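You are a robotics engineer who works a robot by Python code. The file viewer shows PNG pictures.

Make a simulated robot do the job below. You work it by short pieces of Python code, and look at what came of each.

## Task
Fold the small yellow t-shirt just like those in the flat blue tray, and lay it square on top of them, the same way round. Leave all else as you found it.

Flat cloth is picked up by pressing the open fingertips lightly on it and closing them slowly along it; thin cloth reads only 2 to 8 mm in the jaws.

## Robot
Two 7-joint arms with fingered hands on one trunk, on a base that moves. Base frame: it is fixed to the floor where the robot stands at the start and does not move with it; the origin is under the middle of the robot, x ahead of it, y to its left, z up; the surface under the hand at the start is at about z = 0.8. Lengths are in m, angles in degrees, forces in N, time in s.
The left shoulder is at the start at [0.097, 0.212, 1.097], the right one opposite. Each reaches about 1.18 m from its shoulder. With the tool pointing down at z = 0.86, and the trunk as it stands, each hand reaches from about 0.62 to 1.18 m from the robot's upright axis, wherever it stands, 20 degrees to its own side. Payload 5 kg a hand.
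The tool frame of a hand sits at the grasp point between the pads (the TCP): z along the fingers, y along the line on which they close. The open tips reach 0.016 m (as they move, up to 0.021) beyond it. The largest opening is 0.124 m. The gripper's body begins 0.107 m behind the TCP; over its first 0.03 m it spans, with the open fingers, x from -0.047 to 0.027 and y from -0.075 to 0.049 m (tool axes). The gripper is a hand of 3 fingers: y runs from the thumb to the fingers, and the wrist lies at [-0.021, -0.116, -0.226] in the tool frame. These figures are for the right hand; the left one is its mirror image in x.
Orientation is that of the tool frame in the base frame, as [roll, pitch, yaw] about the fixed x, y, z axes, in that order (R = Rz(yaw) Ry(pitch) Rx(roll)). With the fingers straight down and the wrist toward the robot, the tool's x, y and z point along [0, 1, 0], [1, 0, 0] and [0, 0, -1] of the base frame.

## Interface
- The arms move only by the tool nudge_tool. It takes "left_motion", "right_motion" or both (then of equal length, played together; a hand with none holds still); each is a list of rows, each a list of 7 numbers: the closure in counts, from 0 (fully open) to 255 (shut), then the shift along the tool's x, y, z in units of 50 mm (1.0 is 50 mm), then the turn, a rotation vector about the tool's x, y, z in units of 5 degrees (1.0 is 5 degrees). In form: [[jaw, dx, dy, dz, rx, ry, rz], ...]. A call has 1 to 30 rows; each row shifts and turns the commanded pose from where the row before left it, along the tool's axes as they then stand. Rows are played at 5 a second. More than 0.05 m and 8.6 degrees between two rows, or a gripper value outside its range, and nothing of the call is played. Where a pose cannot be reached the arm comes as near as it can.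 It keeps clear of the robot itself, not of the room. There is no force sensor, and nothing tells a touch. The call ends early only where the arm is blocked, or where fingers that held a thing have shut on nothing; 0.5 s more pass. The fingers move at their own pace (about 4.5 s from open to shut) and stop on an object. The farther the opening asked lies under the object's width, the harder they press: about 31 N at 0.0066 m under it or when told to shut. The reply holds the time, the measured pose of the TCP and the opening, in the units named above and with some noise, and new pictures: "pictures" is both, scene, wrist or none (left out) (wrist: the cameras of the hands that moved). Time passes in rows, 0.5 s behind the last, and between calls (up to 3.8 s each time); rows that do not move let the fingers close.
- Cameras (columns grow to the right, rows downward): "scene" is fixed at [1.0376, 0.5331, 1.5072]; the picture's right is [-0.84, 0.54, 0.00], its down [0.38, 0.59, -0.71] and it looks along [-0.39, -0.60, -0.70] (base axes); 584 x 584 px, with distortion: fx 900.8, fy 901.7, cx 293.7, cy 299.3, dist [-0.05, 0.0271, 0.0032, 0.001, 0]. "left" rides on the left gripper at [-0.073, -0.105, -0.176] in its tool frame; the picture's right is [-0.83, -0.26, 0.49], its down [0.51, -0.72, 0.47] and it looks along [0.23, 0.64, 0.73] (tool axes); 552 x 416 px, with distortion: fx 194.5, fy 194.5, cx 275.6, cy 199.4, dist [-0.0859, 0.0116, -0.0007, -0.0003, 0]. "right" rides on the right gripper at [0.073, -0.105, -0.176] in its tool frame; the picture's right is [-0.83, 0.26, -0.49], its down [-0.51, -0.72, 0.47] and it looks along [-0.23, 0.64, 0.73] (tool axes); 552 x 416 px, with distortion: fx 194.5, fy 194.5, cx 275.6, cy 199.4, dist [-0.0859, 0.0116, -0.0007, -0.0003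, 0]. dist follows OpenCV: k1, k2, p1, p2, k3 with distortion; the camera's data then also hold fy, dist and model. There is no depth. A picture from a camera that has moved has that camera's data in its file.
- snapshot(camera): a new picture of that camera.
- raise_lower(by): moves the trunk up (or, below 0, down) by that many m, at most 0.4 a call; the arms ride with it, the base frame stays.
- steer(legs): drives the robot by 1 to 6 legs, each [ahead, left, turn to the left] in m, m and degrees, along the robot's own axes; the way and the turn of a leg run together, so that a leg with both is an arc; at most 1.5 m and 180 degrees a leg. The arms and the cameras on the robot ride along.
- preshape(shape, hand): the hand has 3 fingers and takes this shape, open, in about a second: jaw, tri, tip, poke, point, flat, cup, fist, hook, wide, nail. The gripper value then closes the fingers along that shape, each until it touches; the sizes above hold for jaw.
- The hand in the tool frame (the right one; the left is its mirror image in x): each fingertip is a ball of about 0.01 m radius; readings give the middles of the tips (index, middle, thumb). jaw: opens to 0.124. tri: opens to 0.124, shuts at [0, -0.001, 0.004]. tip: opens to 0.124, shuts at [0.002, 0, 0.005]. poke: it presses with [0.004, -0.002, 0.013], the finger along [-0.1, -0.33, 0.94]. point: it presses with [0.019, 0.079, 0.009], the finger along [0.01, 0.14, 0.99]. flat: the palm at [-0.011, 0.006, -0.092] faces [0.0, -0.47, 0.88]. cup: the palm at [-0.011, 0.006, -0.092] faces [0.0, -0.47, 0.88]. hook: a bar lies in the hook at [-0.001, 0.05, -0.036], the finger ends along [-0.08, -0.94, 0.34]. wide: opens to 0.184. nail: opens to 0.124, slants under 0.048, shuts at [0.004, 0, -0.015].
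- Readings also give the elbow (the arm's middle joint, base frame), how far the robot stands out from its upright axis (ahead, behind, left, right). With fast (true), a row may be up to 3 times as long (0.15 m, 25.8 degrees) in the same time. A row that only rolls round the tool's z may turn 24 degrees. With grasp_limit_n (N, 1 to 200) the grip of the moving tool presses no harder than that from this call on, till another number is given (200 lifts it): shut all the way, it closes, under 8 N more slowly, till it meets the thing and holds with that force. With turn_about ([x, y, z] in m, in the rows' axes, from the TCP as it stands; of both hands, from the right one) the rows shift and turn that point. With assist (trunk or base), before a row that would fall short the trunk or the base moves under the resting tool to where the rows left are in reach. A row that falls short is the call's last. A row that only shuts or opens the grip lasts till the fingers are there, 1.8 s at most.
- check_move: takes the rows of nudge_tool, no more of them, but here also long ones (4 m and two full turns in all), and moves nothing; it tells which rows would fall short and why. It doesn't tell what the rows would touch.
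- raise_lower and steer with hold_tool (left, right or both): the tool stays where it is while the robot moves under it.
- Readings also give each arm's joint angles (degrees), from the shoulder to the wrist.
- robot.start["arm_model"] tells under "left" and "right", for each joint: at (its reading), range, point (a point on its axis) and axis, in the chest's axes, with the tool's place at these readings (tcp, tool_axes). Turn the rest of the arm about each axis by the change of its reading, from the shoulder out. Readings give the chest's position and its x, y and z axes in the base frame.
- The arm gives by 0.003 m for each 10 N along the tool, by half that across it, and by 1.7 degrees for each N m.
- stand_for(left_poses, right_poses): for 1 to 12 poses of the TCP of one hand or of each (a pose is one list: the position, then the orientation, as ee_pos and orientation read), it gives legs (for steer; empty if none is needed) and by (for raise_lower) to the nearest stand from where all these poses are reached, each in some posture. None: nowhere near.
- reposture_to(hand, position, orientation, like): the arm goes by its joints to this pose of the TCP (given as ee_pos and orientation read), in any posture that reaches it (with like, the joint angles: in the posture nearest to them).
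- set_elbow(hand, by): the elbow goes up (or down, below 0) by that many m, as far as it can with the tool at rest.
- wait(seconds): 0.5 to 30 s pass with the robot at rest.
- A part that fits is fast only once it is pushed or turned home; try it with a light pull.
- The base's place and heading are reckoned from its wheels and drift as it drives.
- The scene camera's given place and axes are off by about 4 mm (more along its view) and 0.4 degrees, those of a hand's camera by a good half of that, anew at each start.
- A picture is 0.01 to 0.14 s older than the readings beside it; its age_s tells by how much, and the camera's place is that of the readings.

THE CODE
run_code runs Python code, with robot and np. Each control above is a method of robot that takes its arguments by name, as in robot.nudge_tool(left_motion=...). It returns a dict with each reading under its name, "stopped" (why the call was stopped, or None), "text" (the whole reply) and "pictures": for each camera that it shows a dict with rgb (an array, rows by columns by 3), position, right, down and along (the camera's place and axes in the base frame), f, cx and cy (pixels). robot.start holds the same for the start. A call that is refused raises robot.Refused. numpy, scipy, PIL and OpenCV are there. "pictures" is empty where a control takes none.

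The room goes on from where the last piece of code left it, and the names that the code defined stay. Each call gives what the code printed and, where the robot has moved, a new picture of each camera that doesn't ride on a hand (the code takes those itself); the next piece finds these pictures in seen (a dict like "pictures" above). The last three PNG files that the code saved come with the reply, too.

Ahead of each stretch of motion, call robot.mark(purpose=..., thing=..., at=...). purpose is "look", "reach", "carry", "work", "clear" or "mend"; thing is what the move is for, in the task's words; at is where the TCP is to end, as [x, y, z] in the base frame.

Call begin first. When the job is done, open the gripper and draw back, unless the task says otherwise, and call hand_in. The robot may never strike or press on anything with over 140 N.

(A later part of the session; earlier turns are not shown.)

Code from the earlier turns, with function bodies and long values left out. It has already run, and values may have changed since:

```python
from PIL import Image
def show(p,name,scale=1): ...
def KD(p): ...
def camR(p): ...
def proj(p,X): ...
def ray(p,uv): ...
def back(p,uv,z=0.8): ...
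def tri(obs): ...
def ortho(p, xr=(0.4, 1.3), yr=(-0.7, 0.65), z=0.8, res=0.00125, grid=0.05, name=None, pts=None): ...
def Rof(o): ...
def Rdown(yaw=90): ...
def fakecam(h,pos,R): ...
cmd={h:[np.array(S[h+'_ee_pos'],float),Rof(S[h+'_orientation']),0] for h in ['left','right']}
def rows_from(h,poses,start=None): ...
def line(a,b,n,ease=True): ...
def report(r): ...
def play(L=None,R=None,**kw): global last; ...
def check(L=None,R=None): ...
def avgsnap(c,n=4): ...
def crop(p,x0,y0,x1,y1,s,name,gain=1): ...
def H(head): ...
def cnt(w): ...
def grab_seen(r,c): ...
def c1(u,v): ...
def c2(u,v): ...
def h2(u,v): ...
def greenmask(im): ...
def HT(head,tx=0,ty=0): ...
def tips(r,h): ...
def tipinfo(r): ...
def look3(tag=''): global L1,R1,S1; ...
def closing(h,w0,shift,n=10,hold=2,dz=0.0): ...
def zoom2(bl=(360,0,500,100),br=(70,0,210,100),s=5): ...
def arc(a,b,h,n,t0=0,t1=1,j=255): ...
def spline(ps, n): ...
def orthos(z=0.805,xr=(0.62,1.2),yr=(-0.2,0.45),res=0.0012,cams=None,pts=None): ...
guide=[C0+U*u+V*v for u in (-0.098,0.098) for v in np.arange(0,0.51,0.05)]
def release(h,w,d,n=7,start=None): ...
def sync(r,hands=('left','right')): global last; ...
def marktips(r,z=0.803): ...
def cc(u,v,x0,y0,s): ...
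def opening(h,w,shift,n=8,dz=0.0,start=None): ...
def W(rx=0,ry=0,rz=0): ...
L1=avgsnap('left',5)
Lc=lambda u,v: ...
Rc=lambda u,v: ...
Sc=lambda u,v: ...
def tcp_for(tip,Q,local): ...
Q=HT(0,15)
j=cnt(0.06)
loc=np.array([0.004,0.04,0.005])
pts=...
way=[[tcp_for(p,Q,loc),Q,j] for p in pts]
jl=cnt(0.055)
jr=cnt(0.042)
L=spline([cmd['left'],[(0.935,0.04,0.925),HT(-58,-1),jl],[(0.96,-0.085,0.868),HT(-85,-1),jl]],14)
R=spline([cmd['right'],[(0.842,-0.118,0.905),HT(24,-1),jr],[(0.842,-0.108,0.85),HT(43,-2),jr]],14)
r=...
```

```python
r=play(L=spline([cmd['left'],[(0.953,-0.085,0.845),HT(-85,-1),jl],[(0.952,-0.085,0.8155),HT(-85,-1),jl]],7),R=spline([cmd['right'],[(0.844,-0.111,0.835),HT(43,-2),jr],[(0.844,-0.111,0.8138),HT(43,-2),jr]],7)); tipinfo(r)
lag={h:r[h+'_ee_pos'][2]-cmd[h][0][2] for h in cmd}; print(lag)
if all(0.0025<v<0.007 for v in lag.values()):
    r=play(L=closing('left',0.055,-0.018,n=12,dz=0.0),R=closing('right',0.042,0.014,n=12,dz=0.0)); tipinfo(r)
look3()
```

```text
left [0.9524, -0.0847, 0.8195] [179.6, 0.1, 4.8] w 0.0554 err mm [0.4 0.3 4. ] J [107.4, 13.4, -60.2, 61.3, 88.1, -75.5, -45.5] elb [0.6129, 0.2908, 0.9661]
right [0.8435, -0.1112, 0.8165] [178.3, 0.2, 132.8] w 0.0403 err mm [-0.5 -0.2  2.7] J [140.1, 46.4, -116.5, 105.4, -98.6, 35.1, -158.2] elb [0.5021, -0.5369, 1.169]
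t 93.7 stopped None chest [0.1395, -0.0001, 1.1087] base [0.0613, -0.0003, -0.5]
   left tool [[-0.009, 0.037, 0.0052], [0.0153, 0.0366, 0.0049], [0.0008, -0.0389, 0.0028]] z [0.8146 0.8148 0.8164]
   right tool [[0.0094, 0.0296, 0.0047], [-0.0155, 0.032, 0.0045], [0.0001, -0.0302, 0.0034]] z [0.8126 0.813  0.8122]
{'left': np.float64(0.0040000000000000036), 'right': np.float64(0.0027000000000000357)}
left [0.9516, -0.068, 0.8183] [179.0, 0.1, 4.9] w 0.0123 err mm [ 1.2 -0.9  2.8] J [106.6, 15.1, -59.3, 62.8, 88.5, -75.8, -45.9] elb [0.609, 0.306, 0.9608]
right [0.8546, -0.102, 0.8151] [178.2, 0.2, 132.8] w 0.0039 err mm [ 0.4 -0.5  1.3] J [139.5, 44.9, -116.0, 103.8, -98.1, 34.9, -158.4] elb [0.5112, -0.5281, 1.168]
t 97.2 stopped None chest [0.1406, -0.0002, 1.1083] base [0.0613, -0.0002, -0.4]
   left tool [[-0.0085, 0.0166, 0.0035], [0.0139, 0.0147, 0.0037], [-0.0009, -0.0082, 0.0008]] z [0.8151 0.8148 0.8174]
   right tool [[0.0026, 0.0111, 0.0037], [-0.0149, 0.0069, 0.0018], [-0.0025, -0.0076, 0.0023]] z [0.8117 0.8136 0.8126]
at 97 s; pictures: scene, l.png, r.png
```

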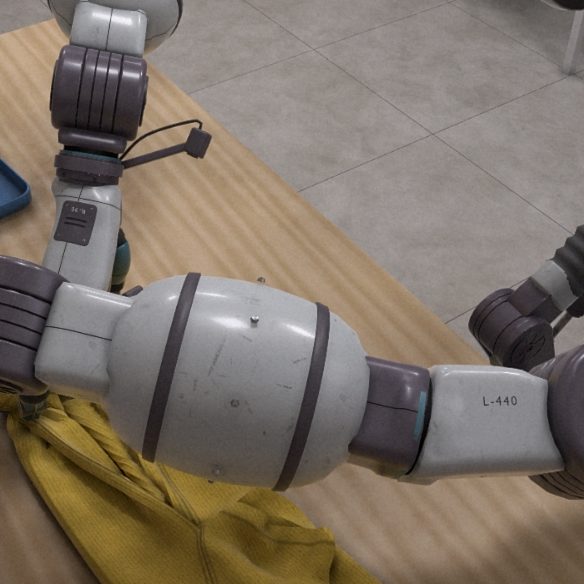

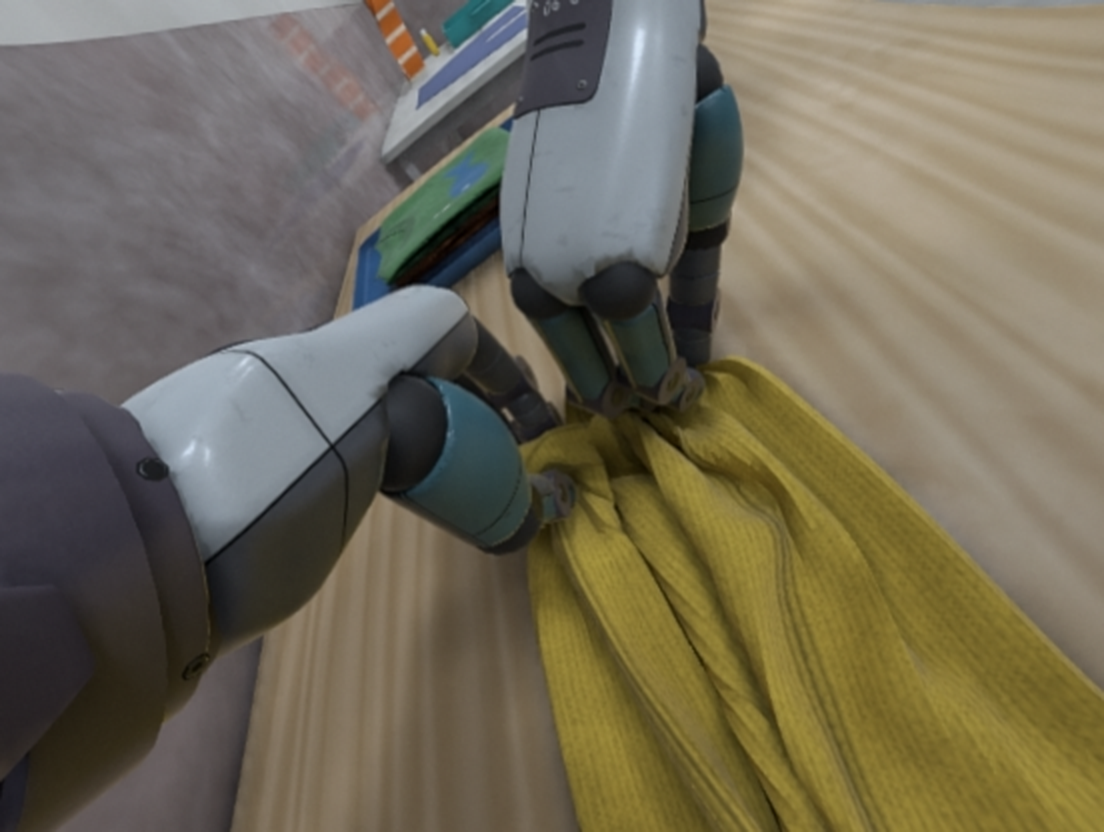

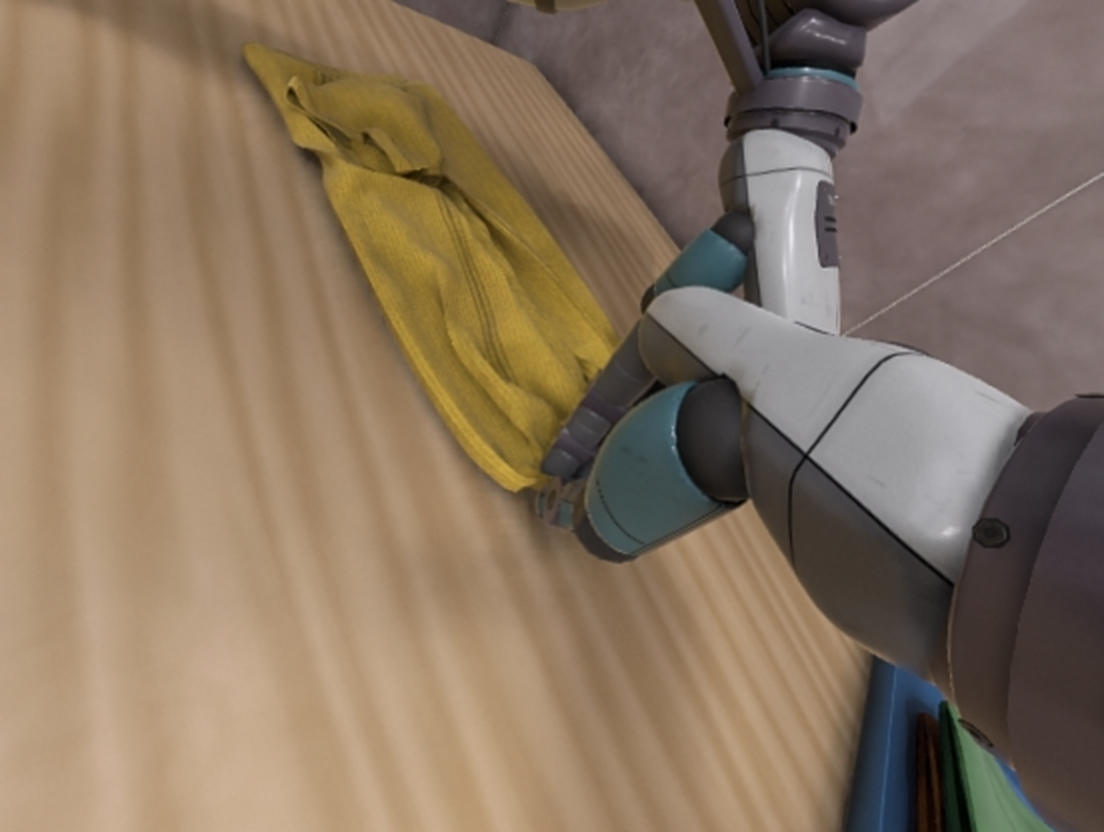

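```python
robot.mark(purpose="work",thing="fold the hem of the yellow t-shirt up to the collar",at=[0.92,0.37,0.84])
L=spline([cmd['left'],[(0.957,-0.062,0.86),HT(-84),255],[(0.963,-0.02,0.925),HT(-82),255]],9)
R=spline([cmd['right'],[(0.842,-0.088,0.862),HT(44),255],[(0.828,-0.042,0.932),HT(46),255]],9)
r=play(L=L,R=R); tipinfo(r); look3()
```

```text
left [0.9645, -0.0199, 0.9233] [180.0, 0.0, 8.1] w 0.0067 err mm [ 1.5  0.1 -1.7] J [113.4, 18.1, -57.1, 63.5, 90.4, -81.9, -41.5] elb [0.616, 0.3299, 1.0151]
right [0.8295, -0.0417, 0.9323] [-180.0, 0.1, 135.8] w 0.0036 err mm [1.5 0.3 0.3] J [148.1, 40.8, -111.6, 105.7, -87.9, 44.0, -159.5] elb [0.5171, -0.5, 1.2301]
t 99.9 stopped None chest [0.1418, -0.0002, 1.107] base [0.0613, -0.0003, -0.5]
   left tool [[-0.0076, 0.015, 0.0052], [0.0166, 0.0128, 0.0035], [0.0, -0.0088, 0.0015]] z [0.9181 0.9198 0.9218]
   right tool [[0.004, 0.0114, 0.0042], [-0.0153, 0.0078, 0.0031], [-0.0008, -0.0079, 0.002]] z [0.9281 0.9292 0.9303]
at 101 s; pictures: scene, l.png, r.png
```

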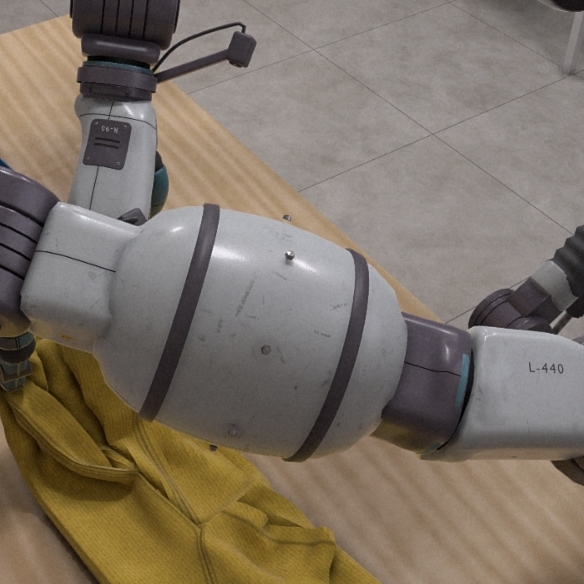

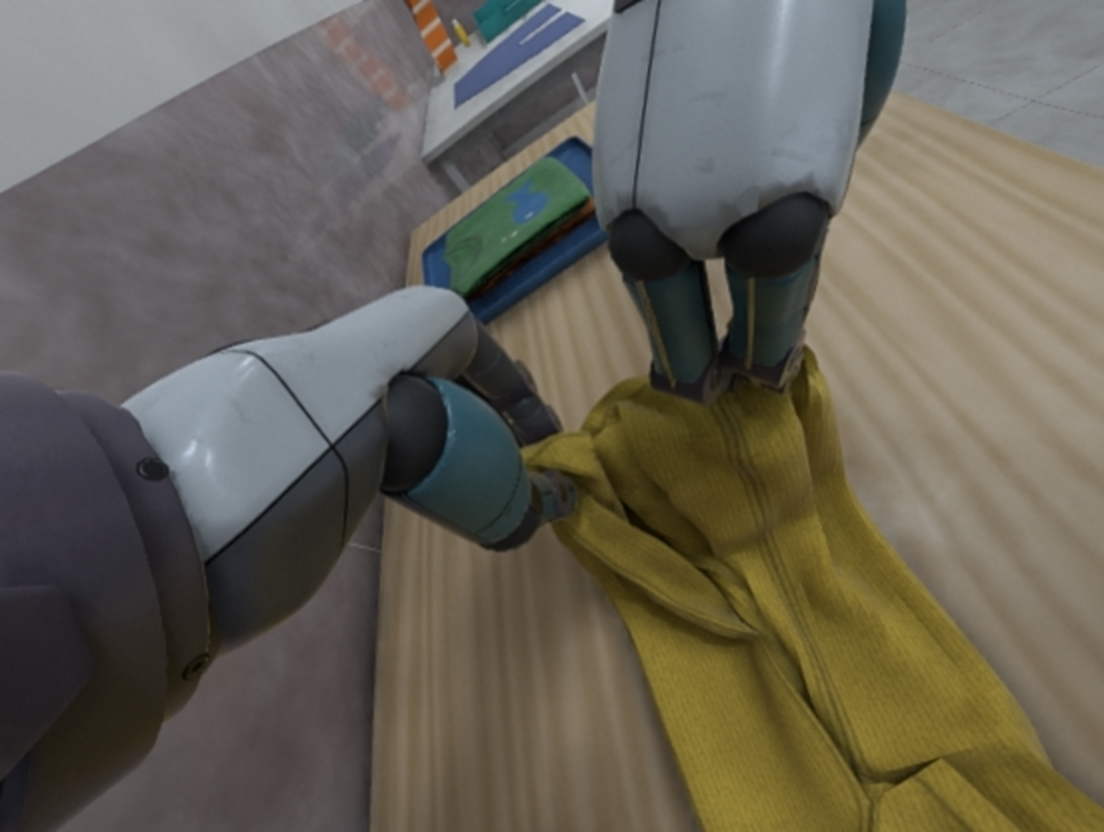

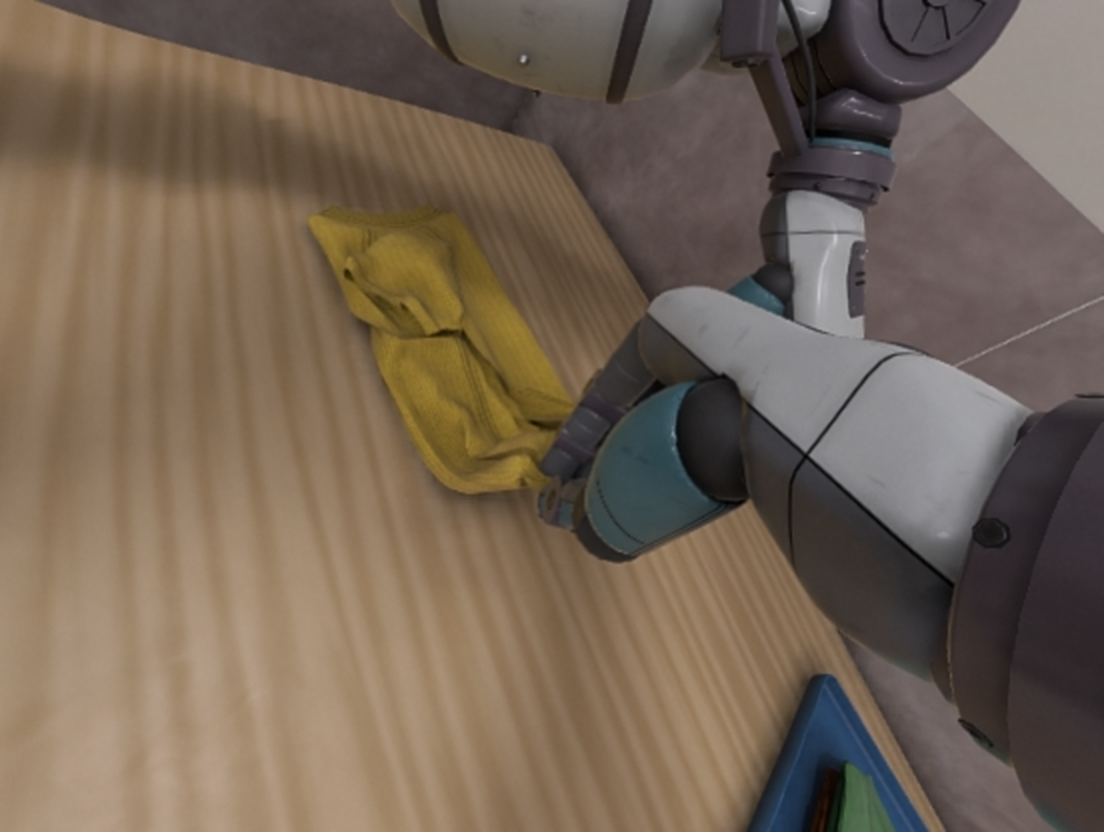

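```python
R1=avgsnap('right',5);L1=avgsnap('left',4)
a=ortho(R1,xr=(0.72,1.03),yr=(-0.1,0.42),z=0.807,res=0.0005); b=ortho(L1,xr=(0.72,1.03),yr=(-0.1,0.42),z=0.807,res=0.0005)
Image.fromarray(np.clip(np.vstack([a,b])*1.5,0,255).astype(np.uint8)).save('c1.png')
crop(L1,230,140,552,416,4,'c2.png',1.5)
crop(R1,140,90,310,260,6,'c3.png',1.6)
```

```text
at 101 s; pictures: c1.png, c2.png, c3.png
```

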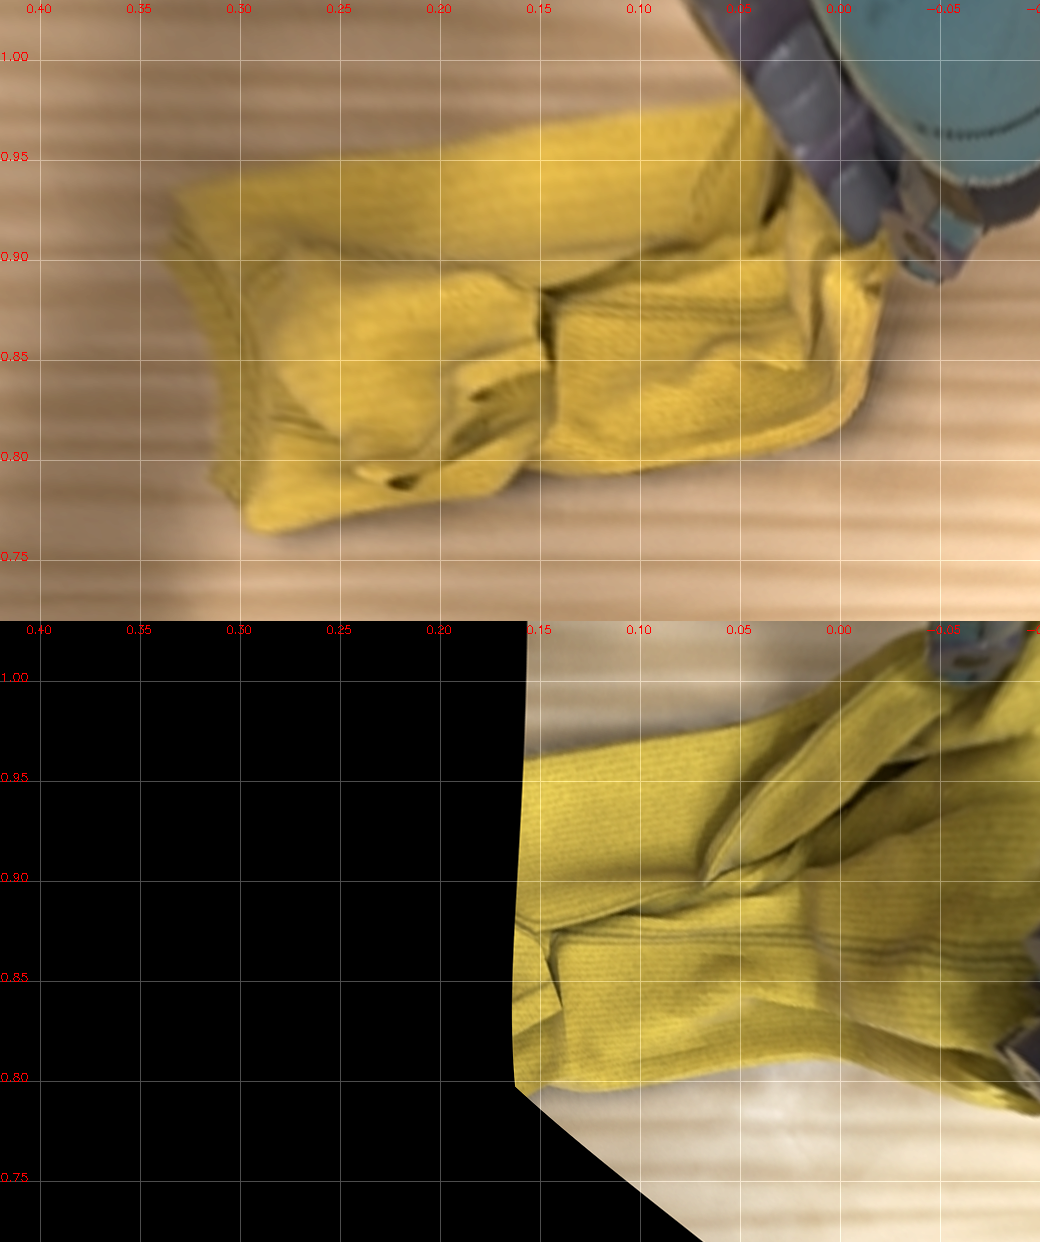

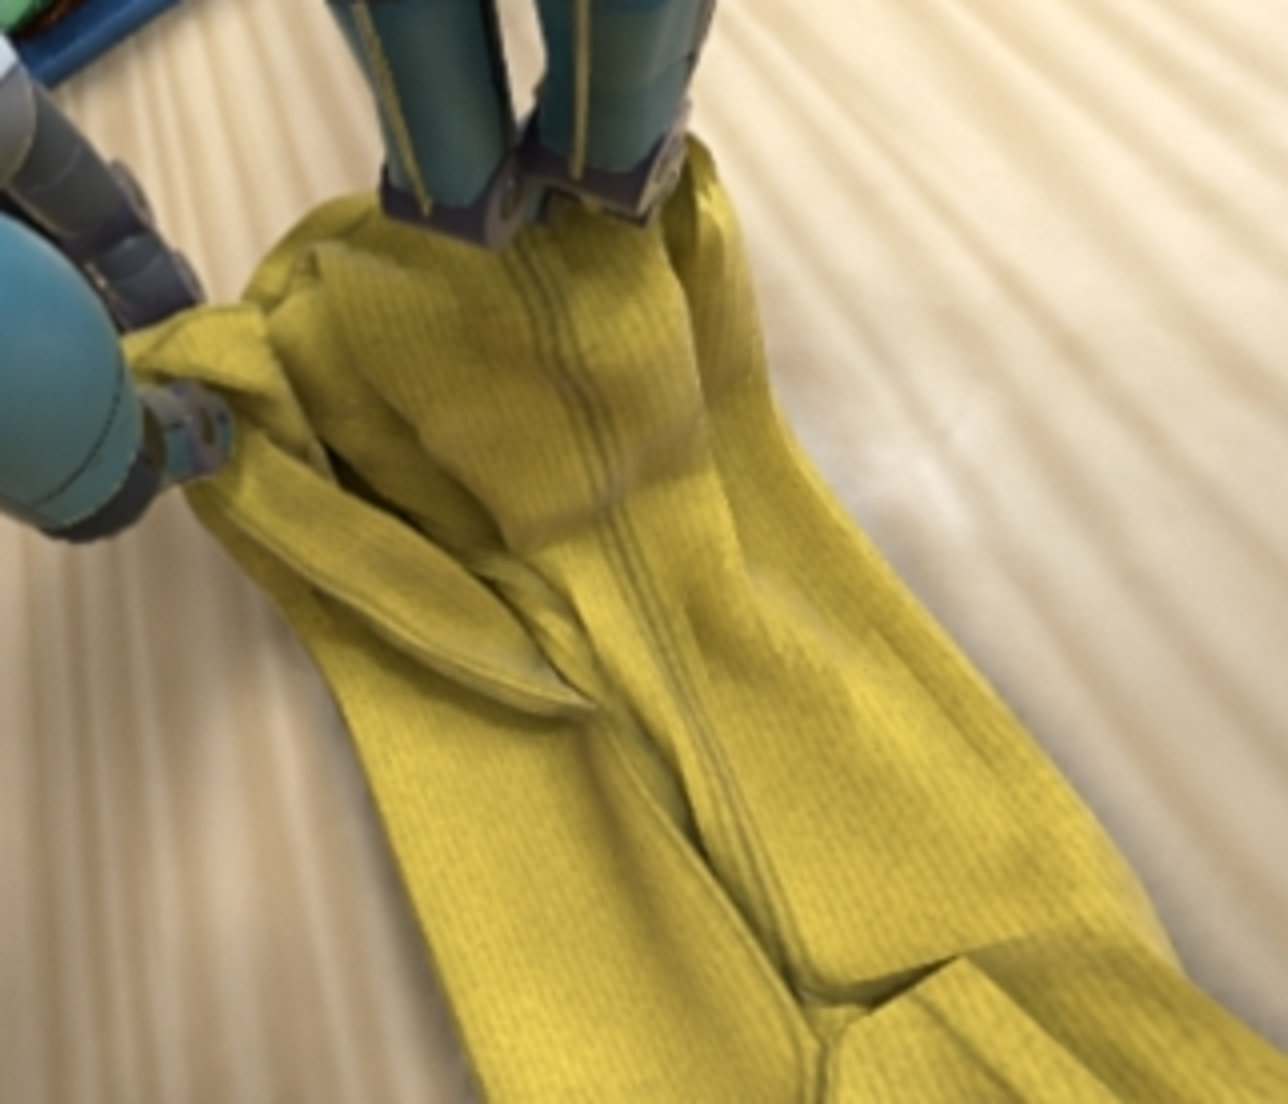

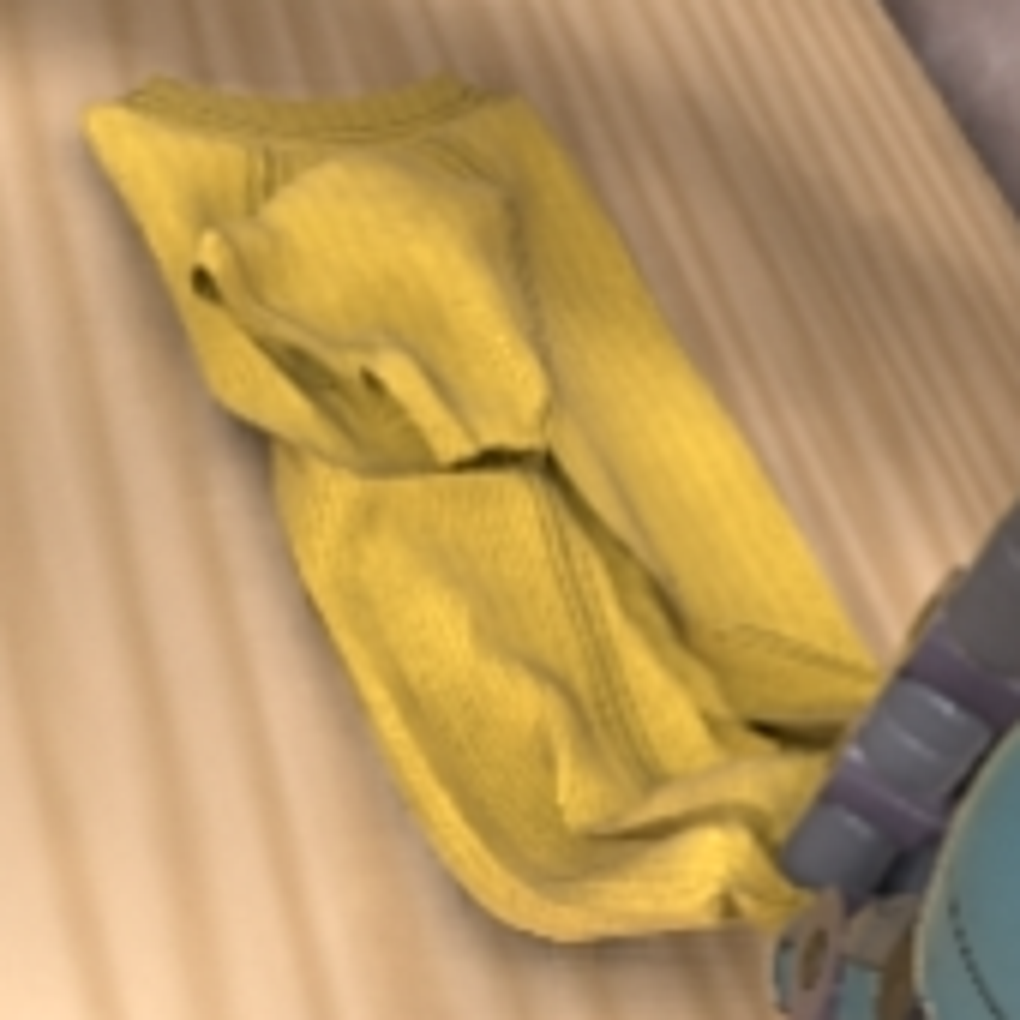

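```python
L=spline([cmd['left'],[(0.968,0.05,0.985),W(rx=-6)*HT(-79),255],[(0.962,0.135,1.012),W(rx=-12)*HT(-76),255],[(0.945,0.235,0.975),W(rx=-20)*HT(-74),255],[(0.932,0.305,0.90),W(rx=-26)*HT(-72),255]],20)
R=spline([cmd['right'],[(0.817,0.028,0.993),W(rx=-3)*HT(49),255],[(0.803,0.11,1.022),W(rx=-7)*HT(52),255],[(0.786,0.212,0.983),W(rx=-12)*HT(54),255],[(0.773,0.286,0.903),W(rx=-16)*HT(56),255]],20)
r=check(L=L,R=R)
if r['text'].startswith('every row'):
    r=play(L=L,R=R); tipinfo(r); look3(); orthos(z=0.81)
```

```text
every row is in reach
left fingertips at the last pose, as now bent (base frame): [[0.931, 0.288, 0.901], [0.952, 0.296, 0.898], [0.93, 0.312, 0.893]]
right fingertips at the last pose, as now bent (base frame): [[0.776, 0.296, 0.896], [0.79, 0.283, 0.901], [0.77, 0.279, 0.903]]
left [0.933, 0.3048, 0.899] [155.3, 7.7, 16.3] w 0.0025 err mm [ 1.  -0.2 -1. ] J [95.6, 43.0, -36.0, 64.3, 113.0, -83.1, -57.7] elb [0.4892, 0.5209, 0.941]
right [0.7733, 0.2856, 0.9031] [-166.5, 8.8, 147.1] w 0.0036 err mm [ 0.3 -0.4  0.1] J [145.0, -0.8, -107.4, 84.0, -87.5, 57.6, -152.2] elb [0.6108, -0.1719, 1.2471]
t 105.4 stopped None chest [0.1409, -0.0002, 1.1101] base [0.0613, -0.0003, -0.5]
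   left tool [[-0.01, 0.0143, 0.0053], [0.0151, 0.0087, 0.0034], [-0.0005, -0.0062, 0.002]] z [0.9015 0.8975 0.8947]
   right tool [[0.004, 0.0114, 0.0042], [-0.0153, 0.0078, 0.0031], [-0.0008, -0.0079, 0.002]] z [0.8958 0.9007 0.9031]
at 106 s; pictures: scene, l.png, r.png, c1.png
```

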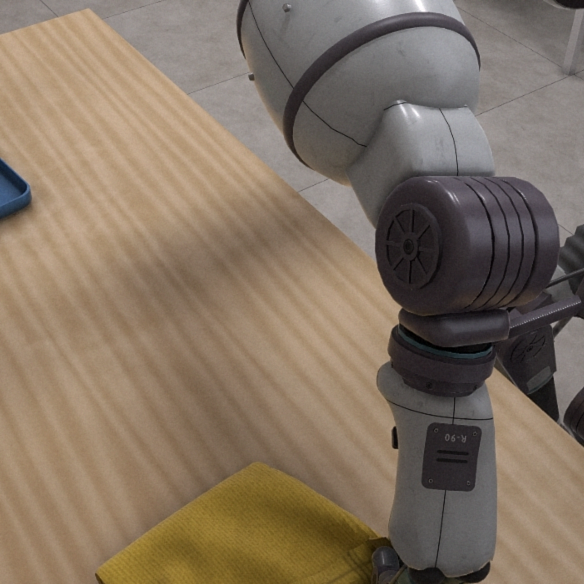

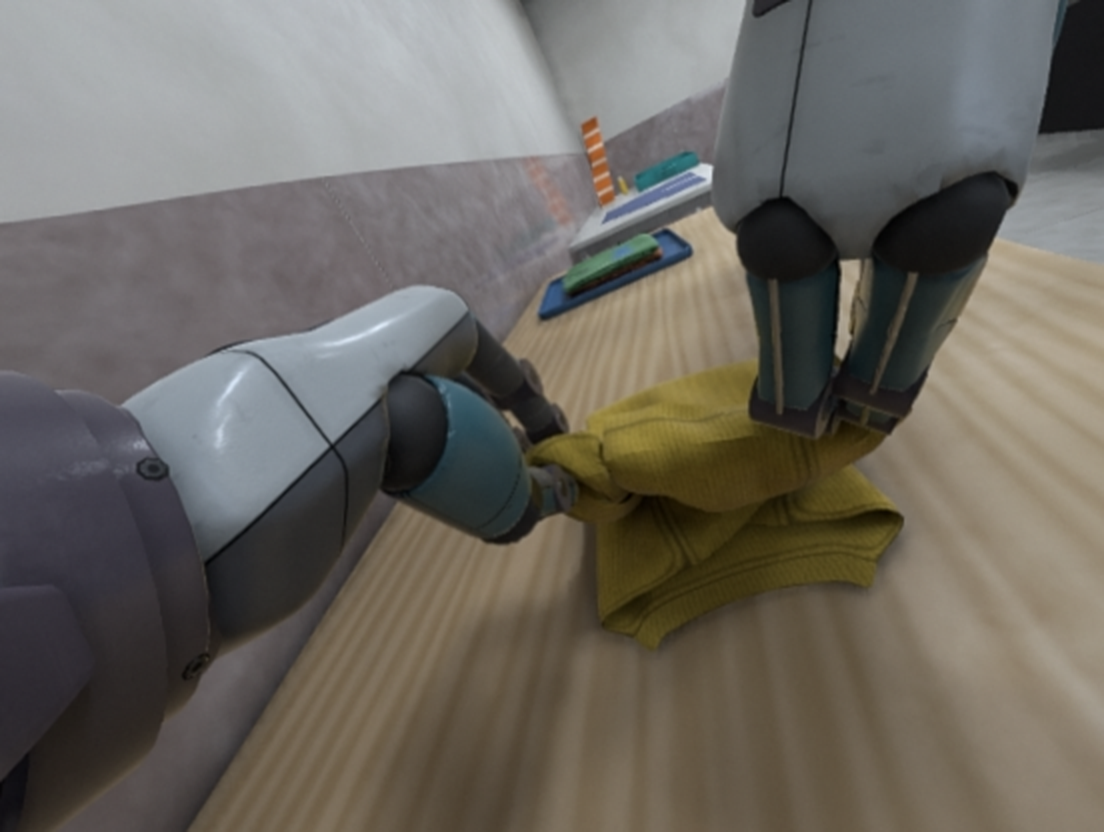

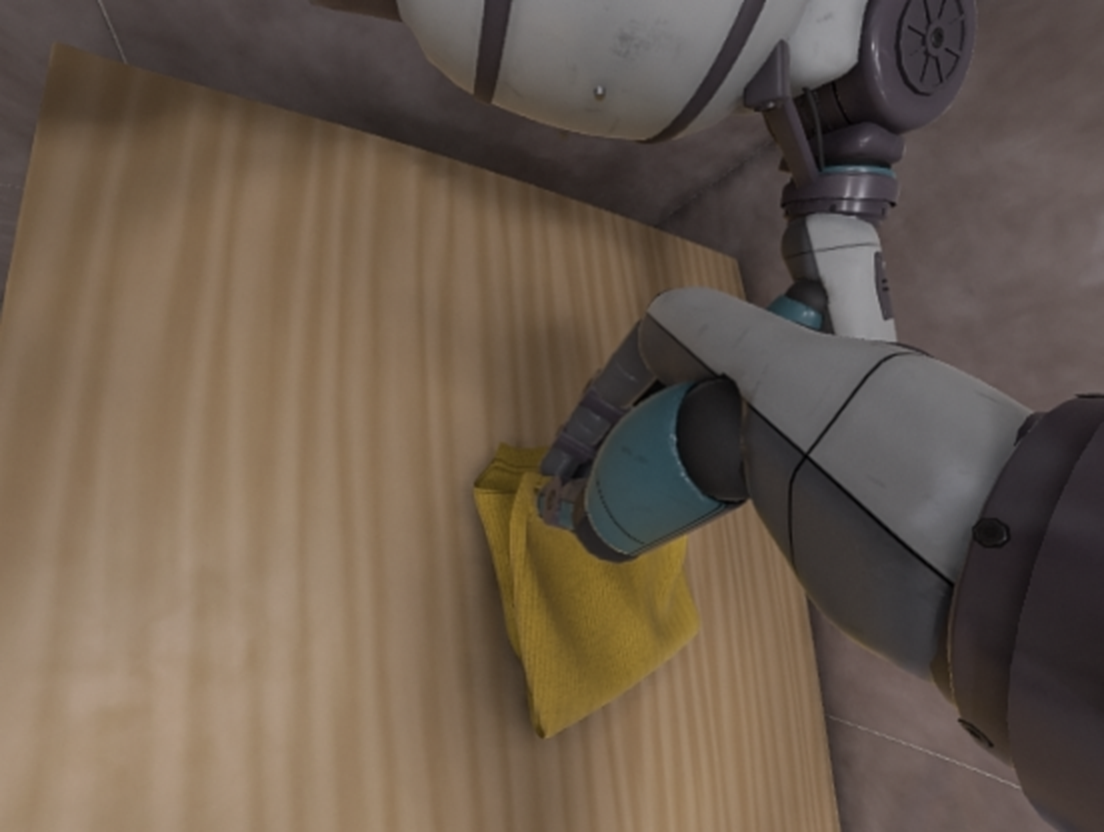

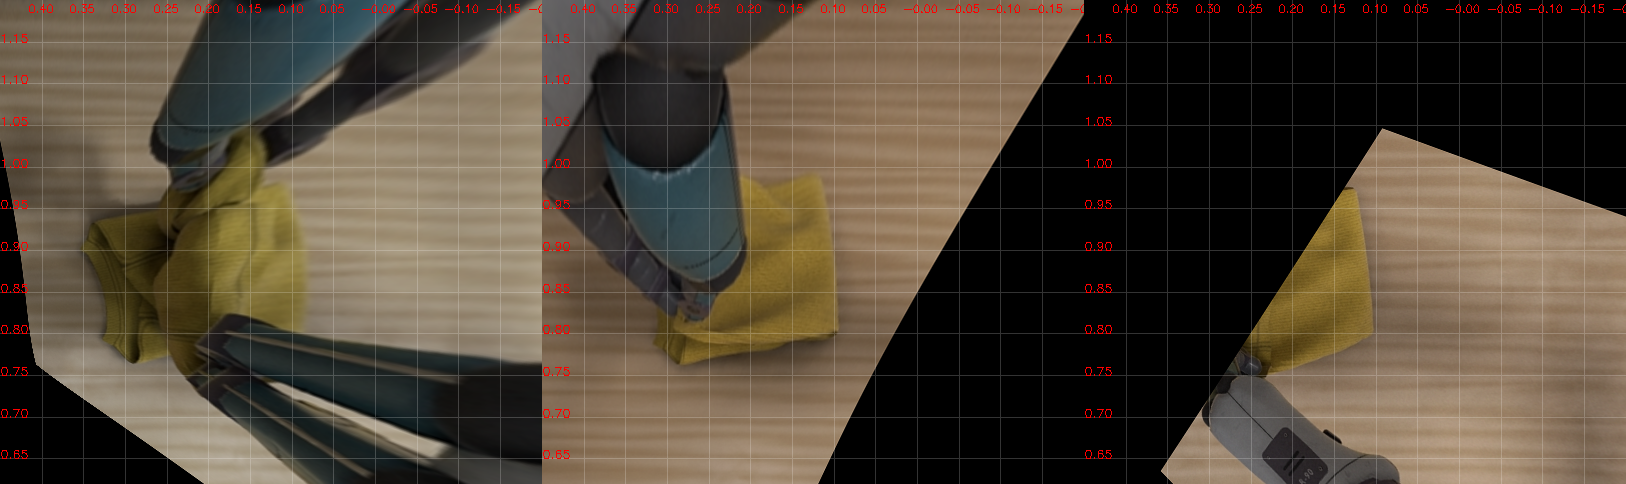

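```python
QL=W(rx=-32)*HT(-72); QR=W(rx=-20)*HT(56)
L=line(cmd['left'],[(0.928,0.336,0.842),QL,255],7); R=line(cmd['right'],[(0.770,0.314,0.840),QR,255],7)
r=play(L=L,R=R)
robot.mark(purpose="clear",thing="hem of the yellow t-shirt",at=[0.95,0.25,0.94])
jl=cnt(0.045); jr=cnt(0.04)
L=[[np.array([0.928,0.336+0.004*i,0.842+0.0012*i]),QL,cnt(0.045*min(1,i/7))] for i in range(1,9)]
R=[[np.array([0.770+0.0005*i,0.314+0.003*i,0.840+0.001*i]),QR,cnt(0.04*min(1,i/7))] for i in range(1,9)]
L+=spline([L[-1],[(0.93,0.375,0.89),W(rx=-26)*HT(-72),jl],[(0.94,0.33,0.945),W(rx=-10)*HT(-75),jl]],9)
R+=spline([R[-1],[(0.772,0.335,0.89),W(rx=-14)*HT(50),jr],[(0.775,0.25,0.945),W(rx=-3)*HT(30),jr]],9)
r=check(L=L,R=R)
r=play(L=L,R=R); look3(); orthos(z=0.82)
```

```text
left [0.9283, 0.3359, 0.8409] [149.3, 9.4, 15.7] w 0.0025 err mm [ 0.3 -0.1 -1.1] J [90.6, 43.0, -33.7, 58.5, 118.5, -83.5, -66.0] elb [0.4739, 0.5221, 0.9131]
right [0.7702, 0.314, 0.8403] [-163.3, 10.7, 147.5] w 0.0036 err mm [0.2 0.  0.3] J [133.4, -4.7, -100.6, 78.8, -99.2, 66.9, -152.1] elb [0.6272, -0.1379, 1.155]
t 107.5 stopped None chest [0.1411, -0.0003, 1.1092] base [0.0613, -0.0003, -0.5]
every row is in reach
left fingertips at the last pose, as now bent (base frame): [[0.935, 0.312, 0.941], [0.958, 0.325, 0.941], [0.939, 0.335, 0.941]]
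right fingertips at the last pose, as now bent (base frame): [[0.783, 0.259, 0.941], [0.789, 0.24, 0.943], [0.769, 0.245, 0.944]]
left [0.9411, 0.3299, 0.9436] [170.5, 2.7, 14.8] w 0.0434 err mm [ 1.1 -0.1 -1.4] J [106.1, 42.7, -42.9, 63.0, 102.9, -90.5, -56.6] elb [0.515, 0.5171, 1.0]
right [0.7753, 0.2494, 0.9461] [-178.5, 2.5, 120.1] w 0.0398 err mm [ 0.3 -0.6  1.1] J [134.6, 9.3, -90.8, 96.7, -113.1, 73.1, -118.7] elb [0.629, -0.255, 1.172]
t 111.4 stopped None chest [0.1411, -0.0004, 1.1097] base [0.0613, -0.0003, -0.4]
at 111 s; pictures: scene, l.png, r.png, c1.png
```

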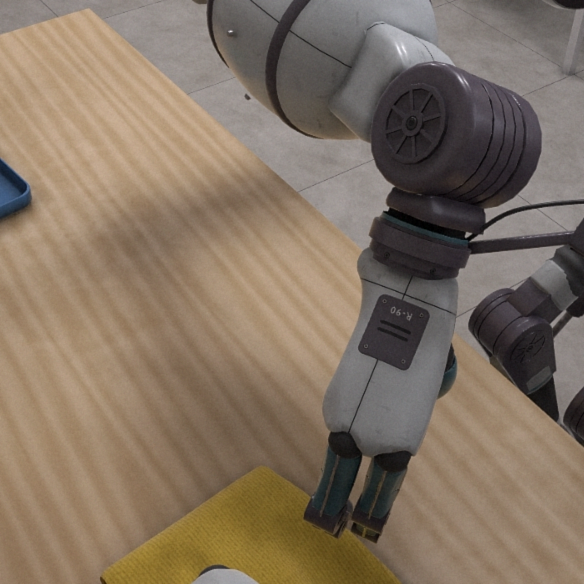

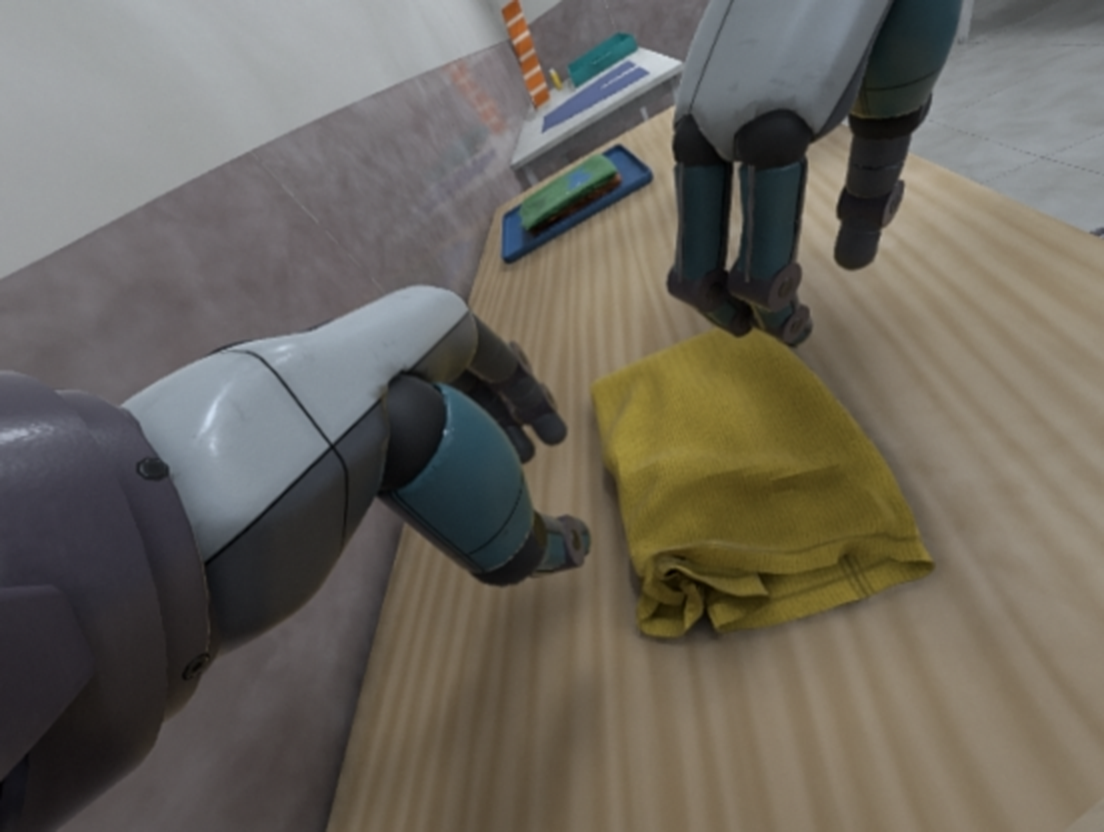

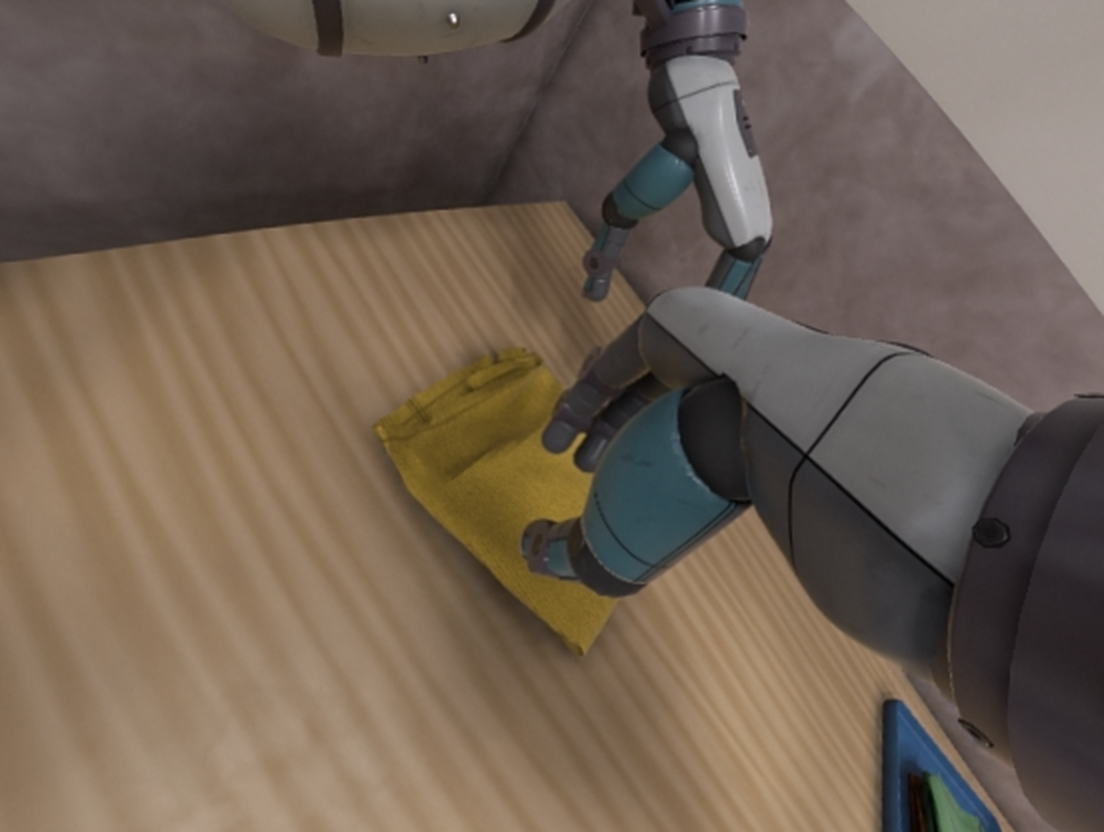

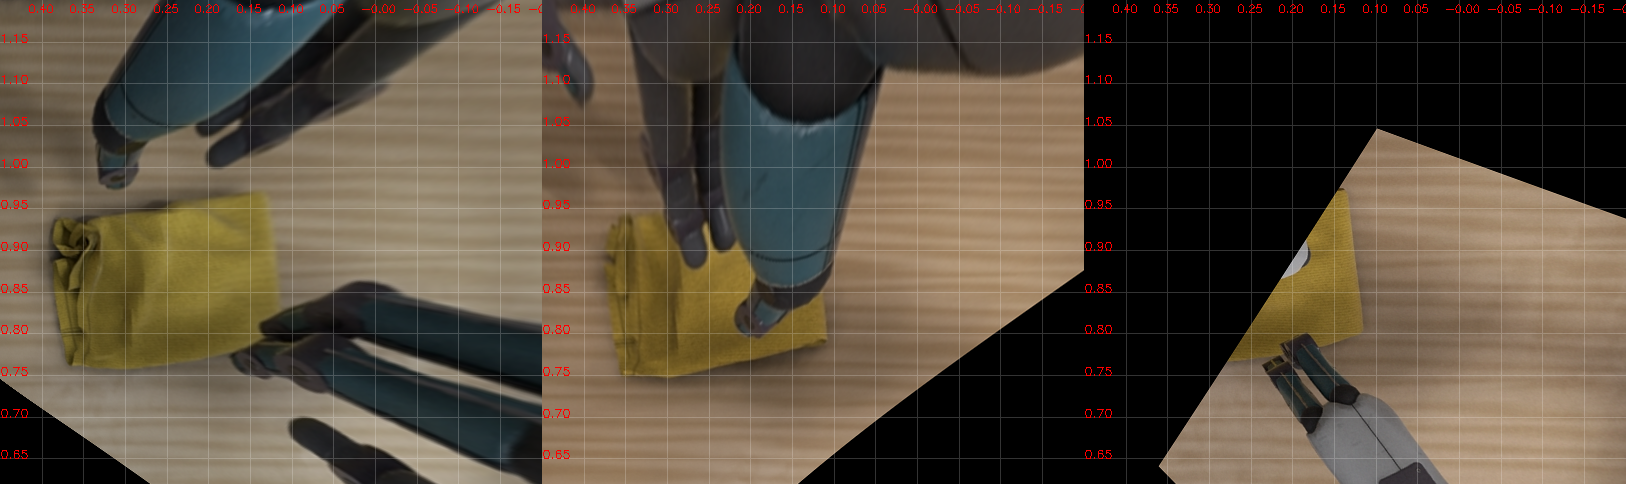

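```python
L1=avgsnap('left',4);R1=avgsnap('right',4);S1=avgsnap('scene',3)
crop(L1,280,150,490,330,6,'c2.png',1.5); crop(S1,80,440,420,584,4,'c3.png',1.3)
print('near corner',tri([(R1,h2(585,655)),(S1,(263,465))]), back(R1,h2(585,655),0.812),back(S1,(263,465),0.815))
print('far corner',tri([(L1,h2(594,384)),(S1,(101,573))]),back(S1,(101,573),0.815))
print('hem near',tri([(L1,h2(934,566)),(R1,h2(374,428))]))
print('white leg on floor',back(S1,(569,73),0.0))
Cn=np.array([0.80,0.114]);Cf=np.array([0.971,0.137])
ub=(Cf-Cn)/np.linalg.norm(Cf-Cn); ab=np.array([-ub[1],ub[0]]); hb=np.degrees(np.arctan2(-ab[1],-ab[0])); print(hb)
def pickpose(h,z,tau=18,ins=0.022,d=0.021,tx=4):
    p=(Cn+ub*ins if h=='right' else Cf-ub*ins)+ab*d
    return [np.r_[p,z],HT(hb+(tau if h=='right' else -tau),tx),cnt(0.05)]
for h in cmd: print(pickpose(h,0.82)[0])
L=spline([cmd['left'],pickpose('left',0.90),pickpose('left',0.82)],14);R=spline([cmd['right'],pickpose('right',0.90),pickpose('right',0.82)],14)
r=check(L=L,R=R)
def pq(p): return [float(v) for v in p[0]]+[float(v) for v in p[1].as_euler('xyz',degrees=True)]
print(robot.stand_for(left_poses=[pq(pickpose('left',0.82))],right_poses=[pq(pickpose('right',0.82))]))
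```

```text
near corner (array([0.7973, 0.1057, 0.8087]), [array([-1.8, -1.5]), array([-2.1, -3.5])]) [[0.7969 0.1032 0.812 ]] [[0.7998 0.114  0.815 ]]
far corner (array([0.9695, 0.1298, 0.8128]), [array([-0.3,  0.8]), array([ 0.5, -2.4])]) [[0.971  0.1328 0.815 ]]
hem near (array([0.7568, 0.3602, 0.7979]), [array([-1.4, -0.8]), array([-0.9, -0.3])])
white leg on floor [[-1.0928 -1.1279  0.    ]]
-82.33952466553367
[0.9464 0.1549 0.82  ]
[0.819  0.1377 0.82  ]
every row is in reach
left fingertips at the last pose, as now bent (base frame): [[0.933, 0.125, 0.811], [0.958, 0.121, 0.811], [0.955, 0.187, 0.817]]
right fingertips at the last pose, as now bent (base frame): [[0.839, 0.115, 0.813], [0.818, 0.105, 0.814], [0.806, 0.165, 0.82]]
{'stopped': None, 'text': 'legs: [[0.075, 0.0, 0.0]]\nby: -0.1', 'legs': [[0.075, 0.0, 0.0]], 'by': -0.1, 'pictures': {}}
at 111 s; pictures: scene, c2.png, c3.png
```

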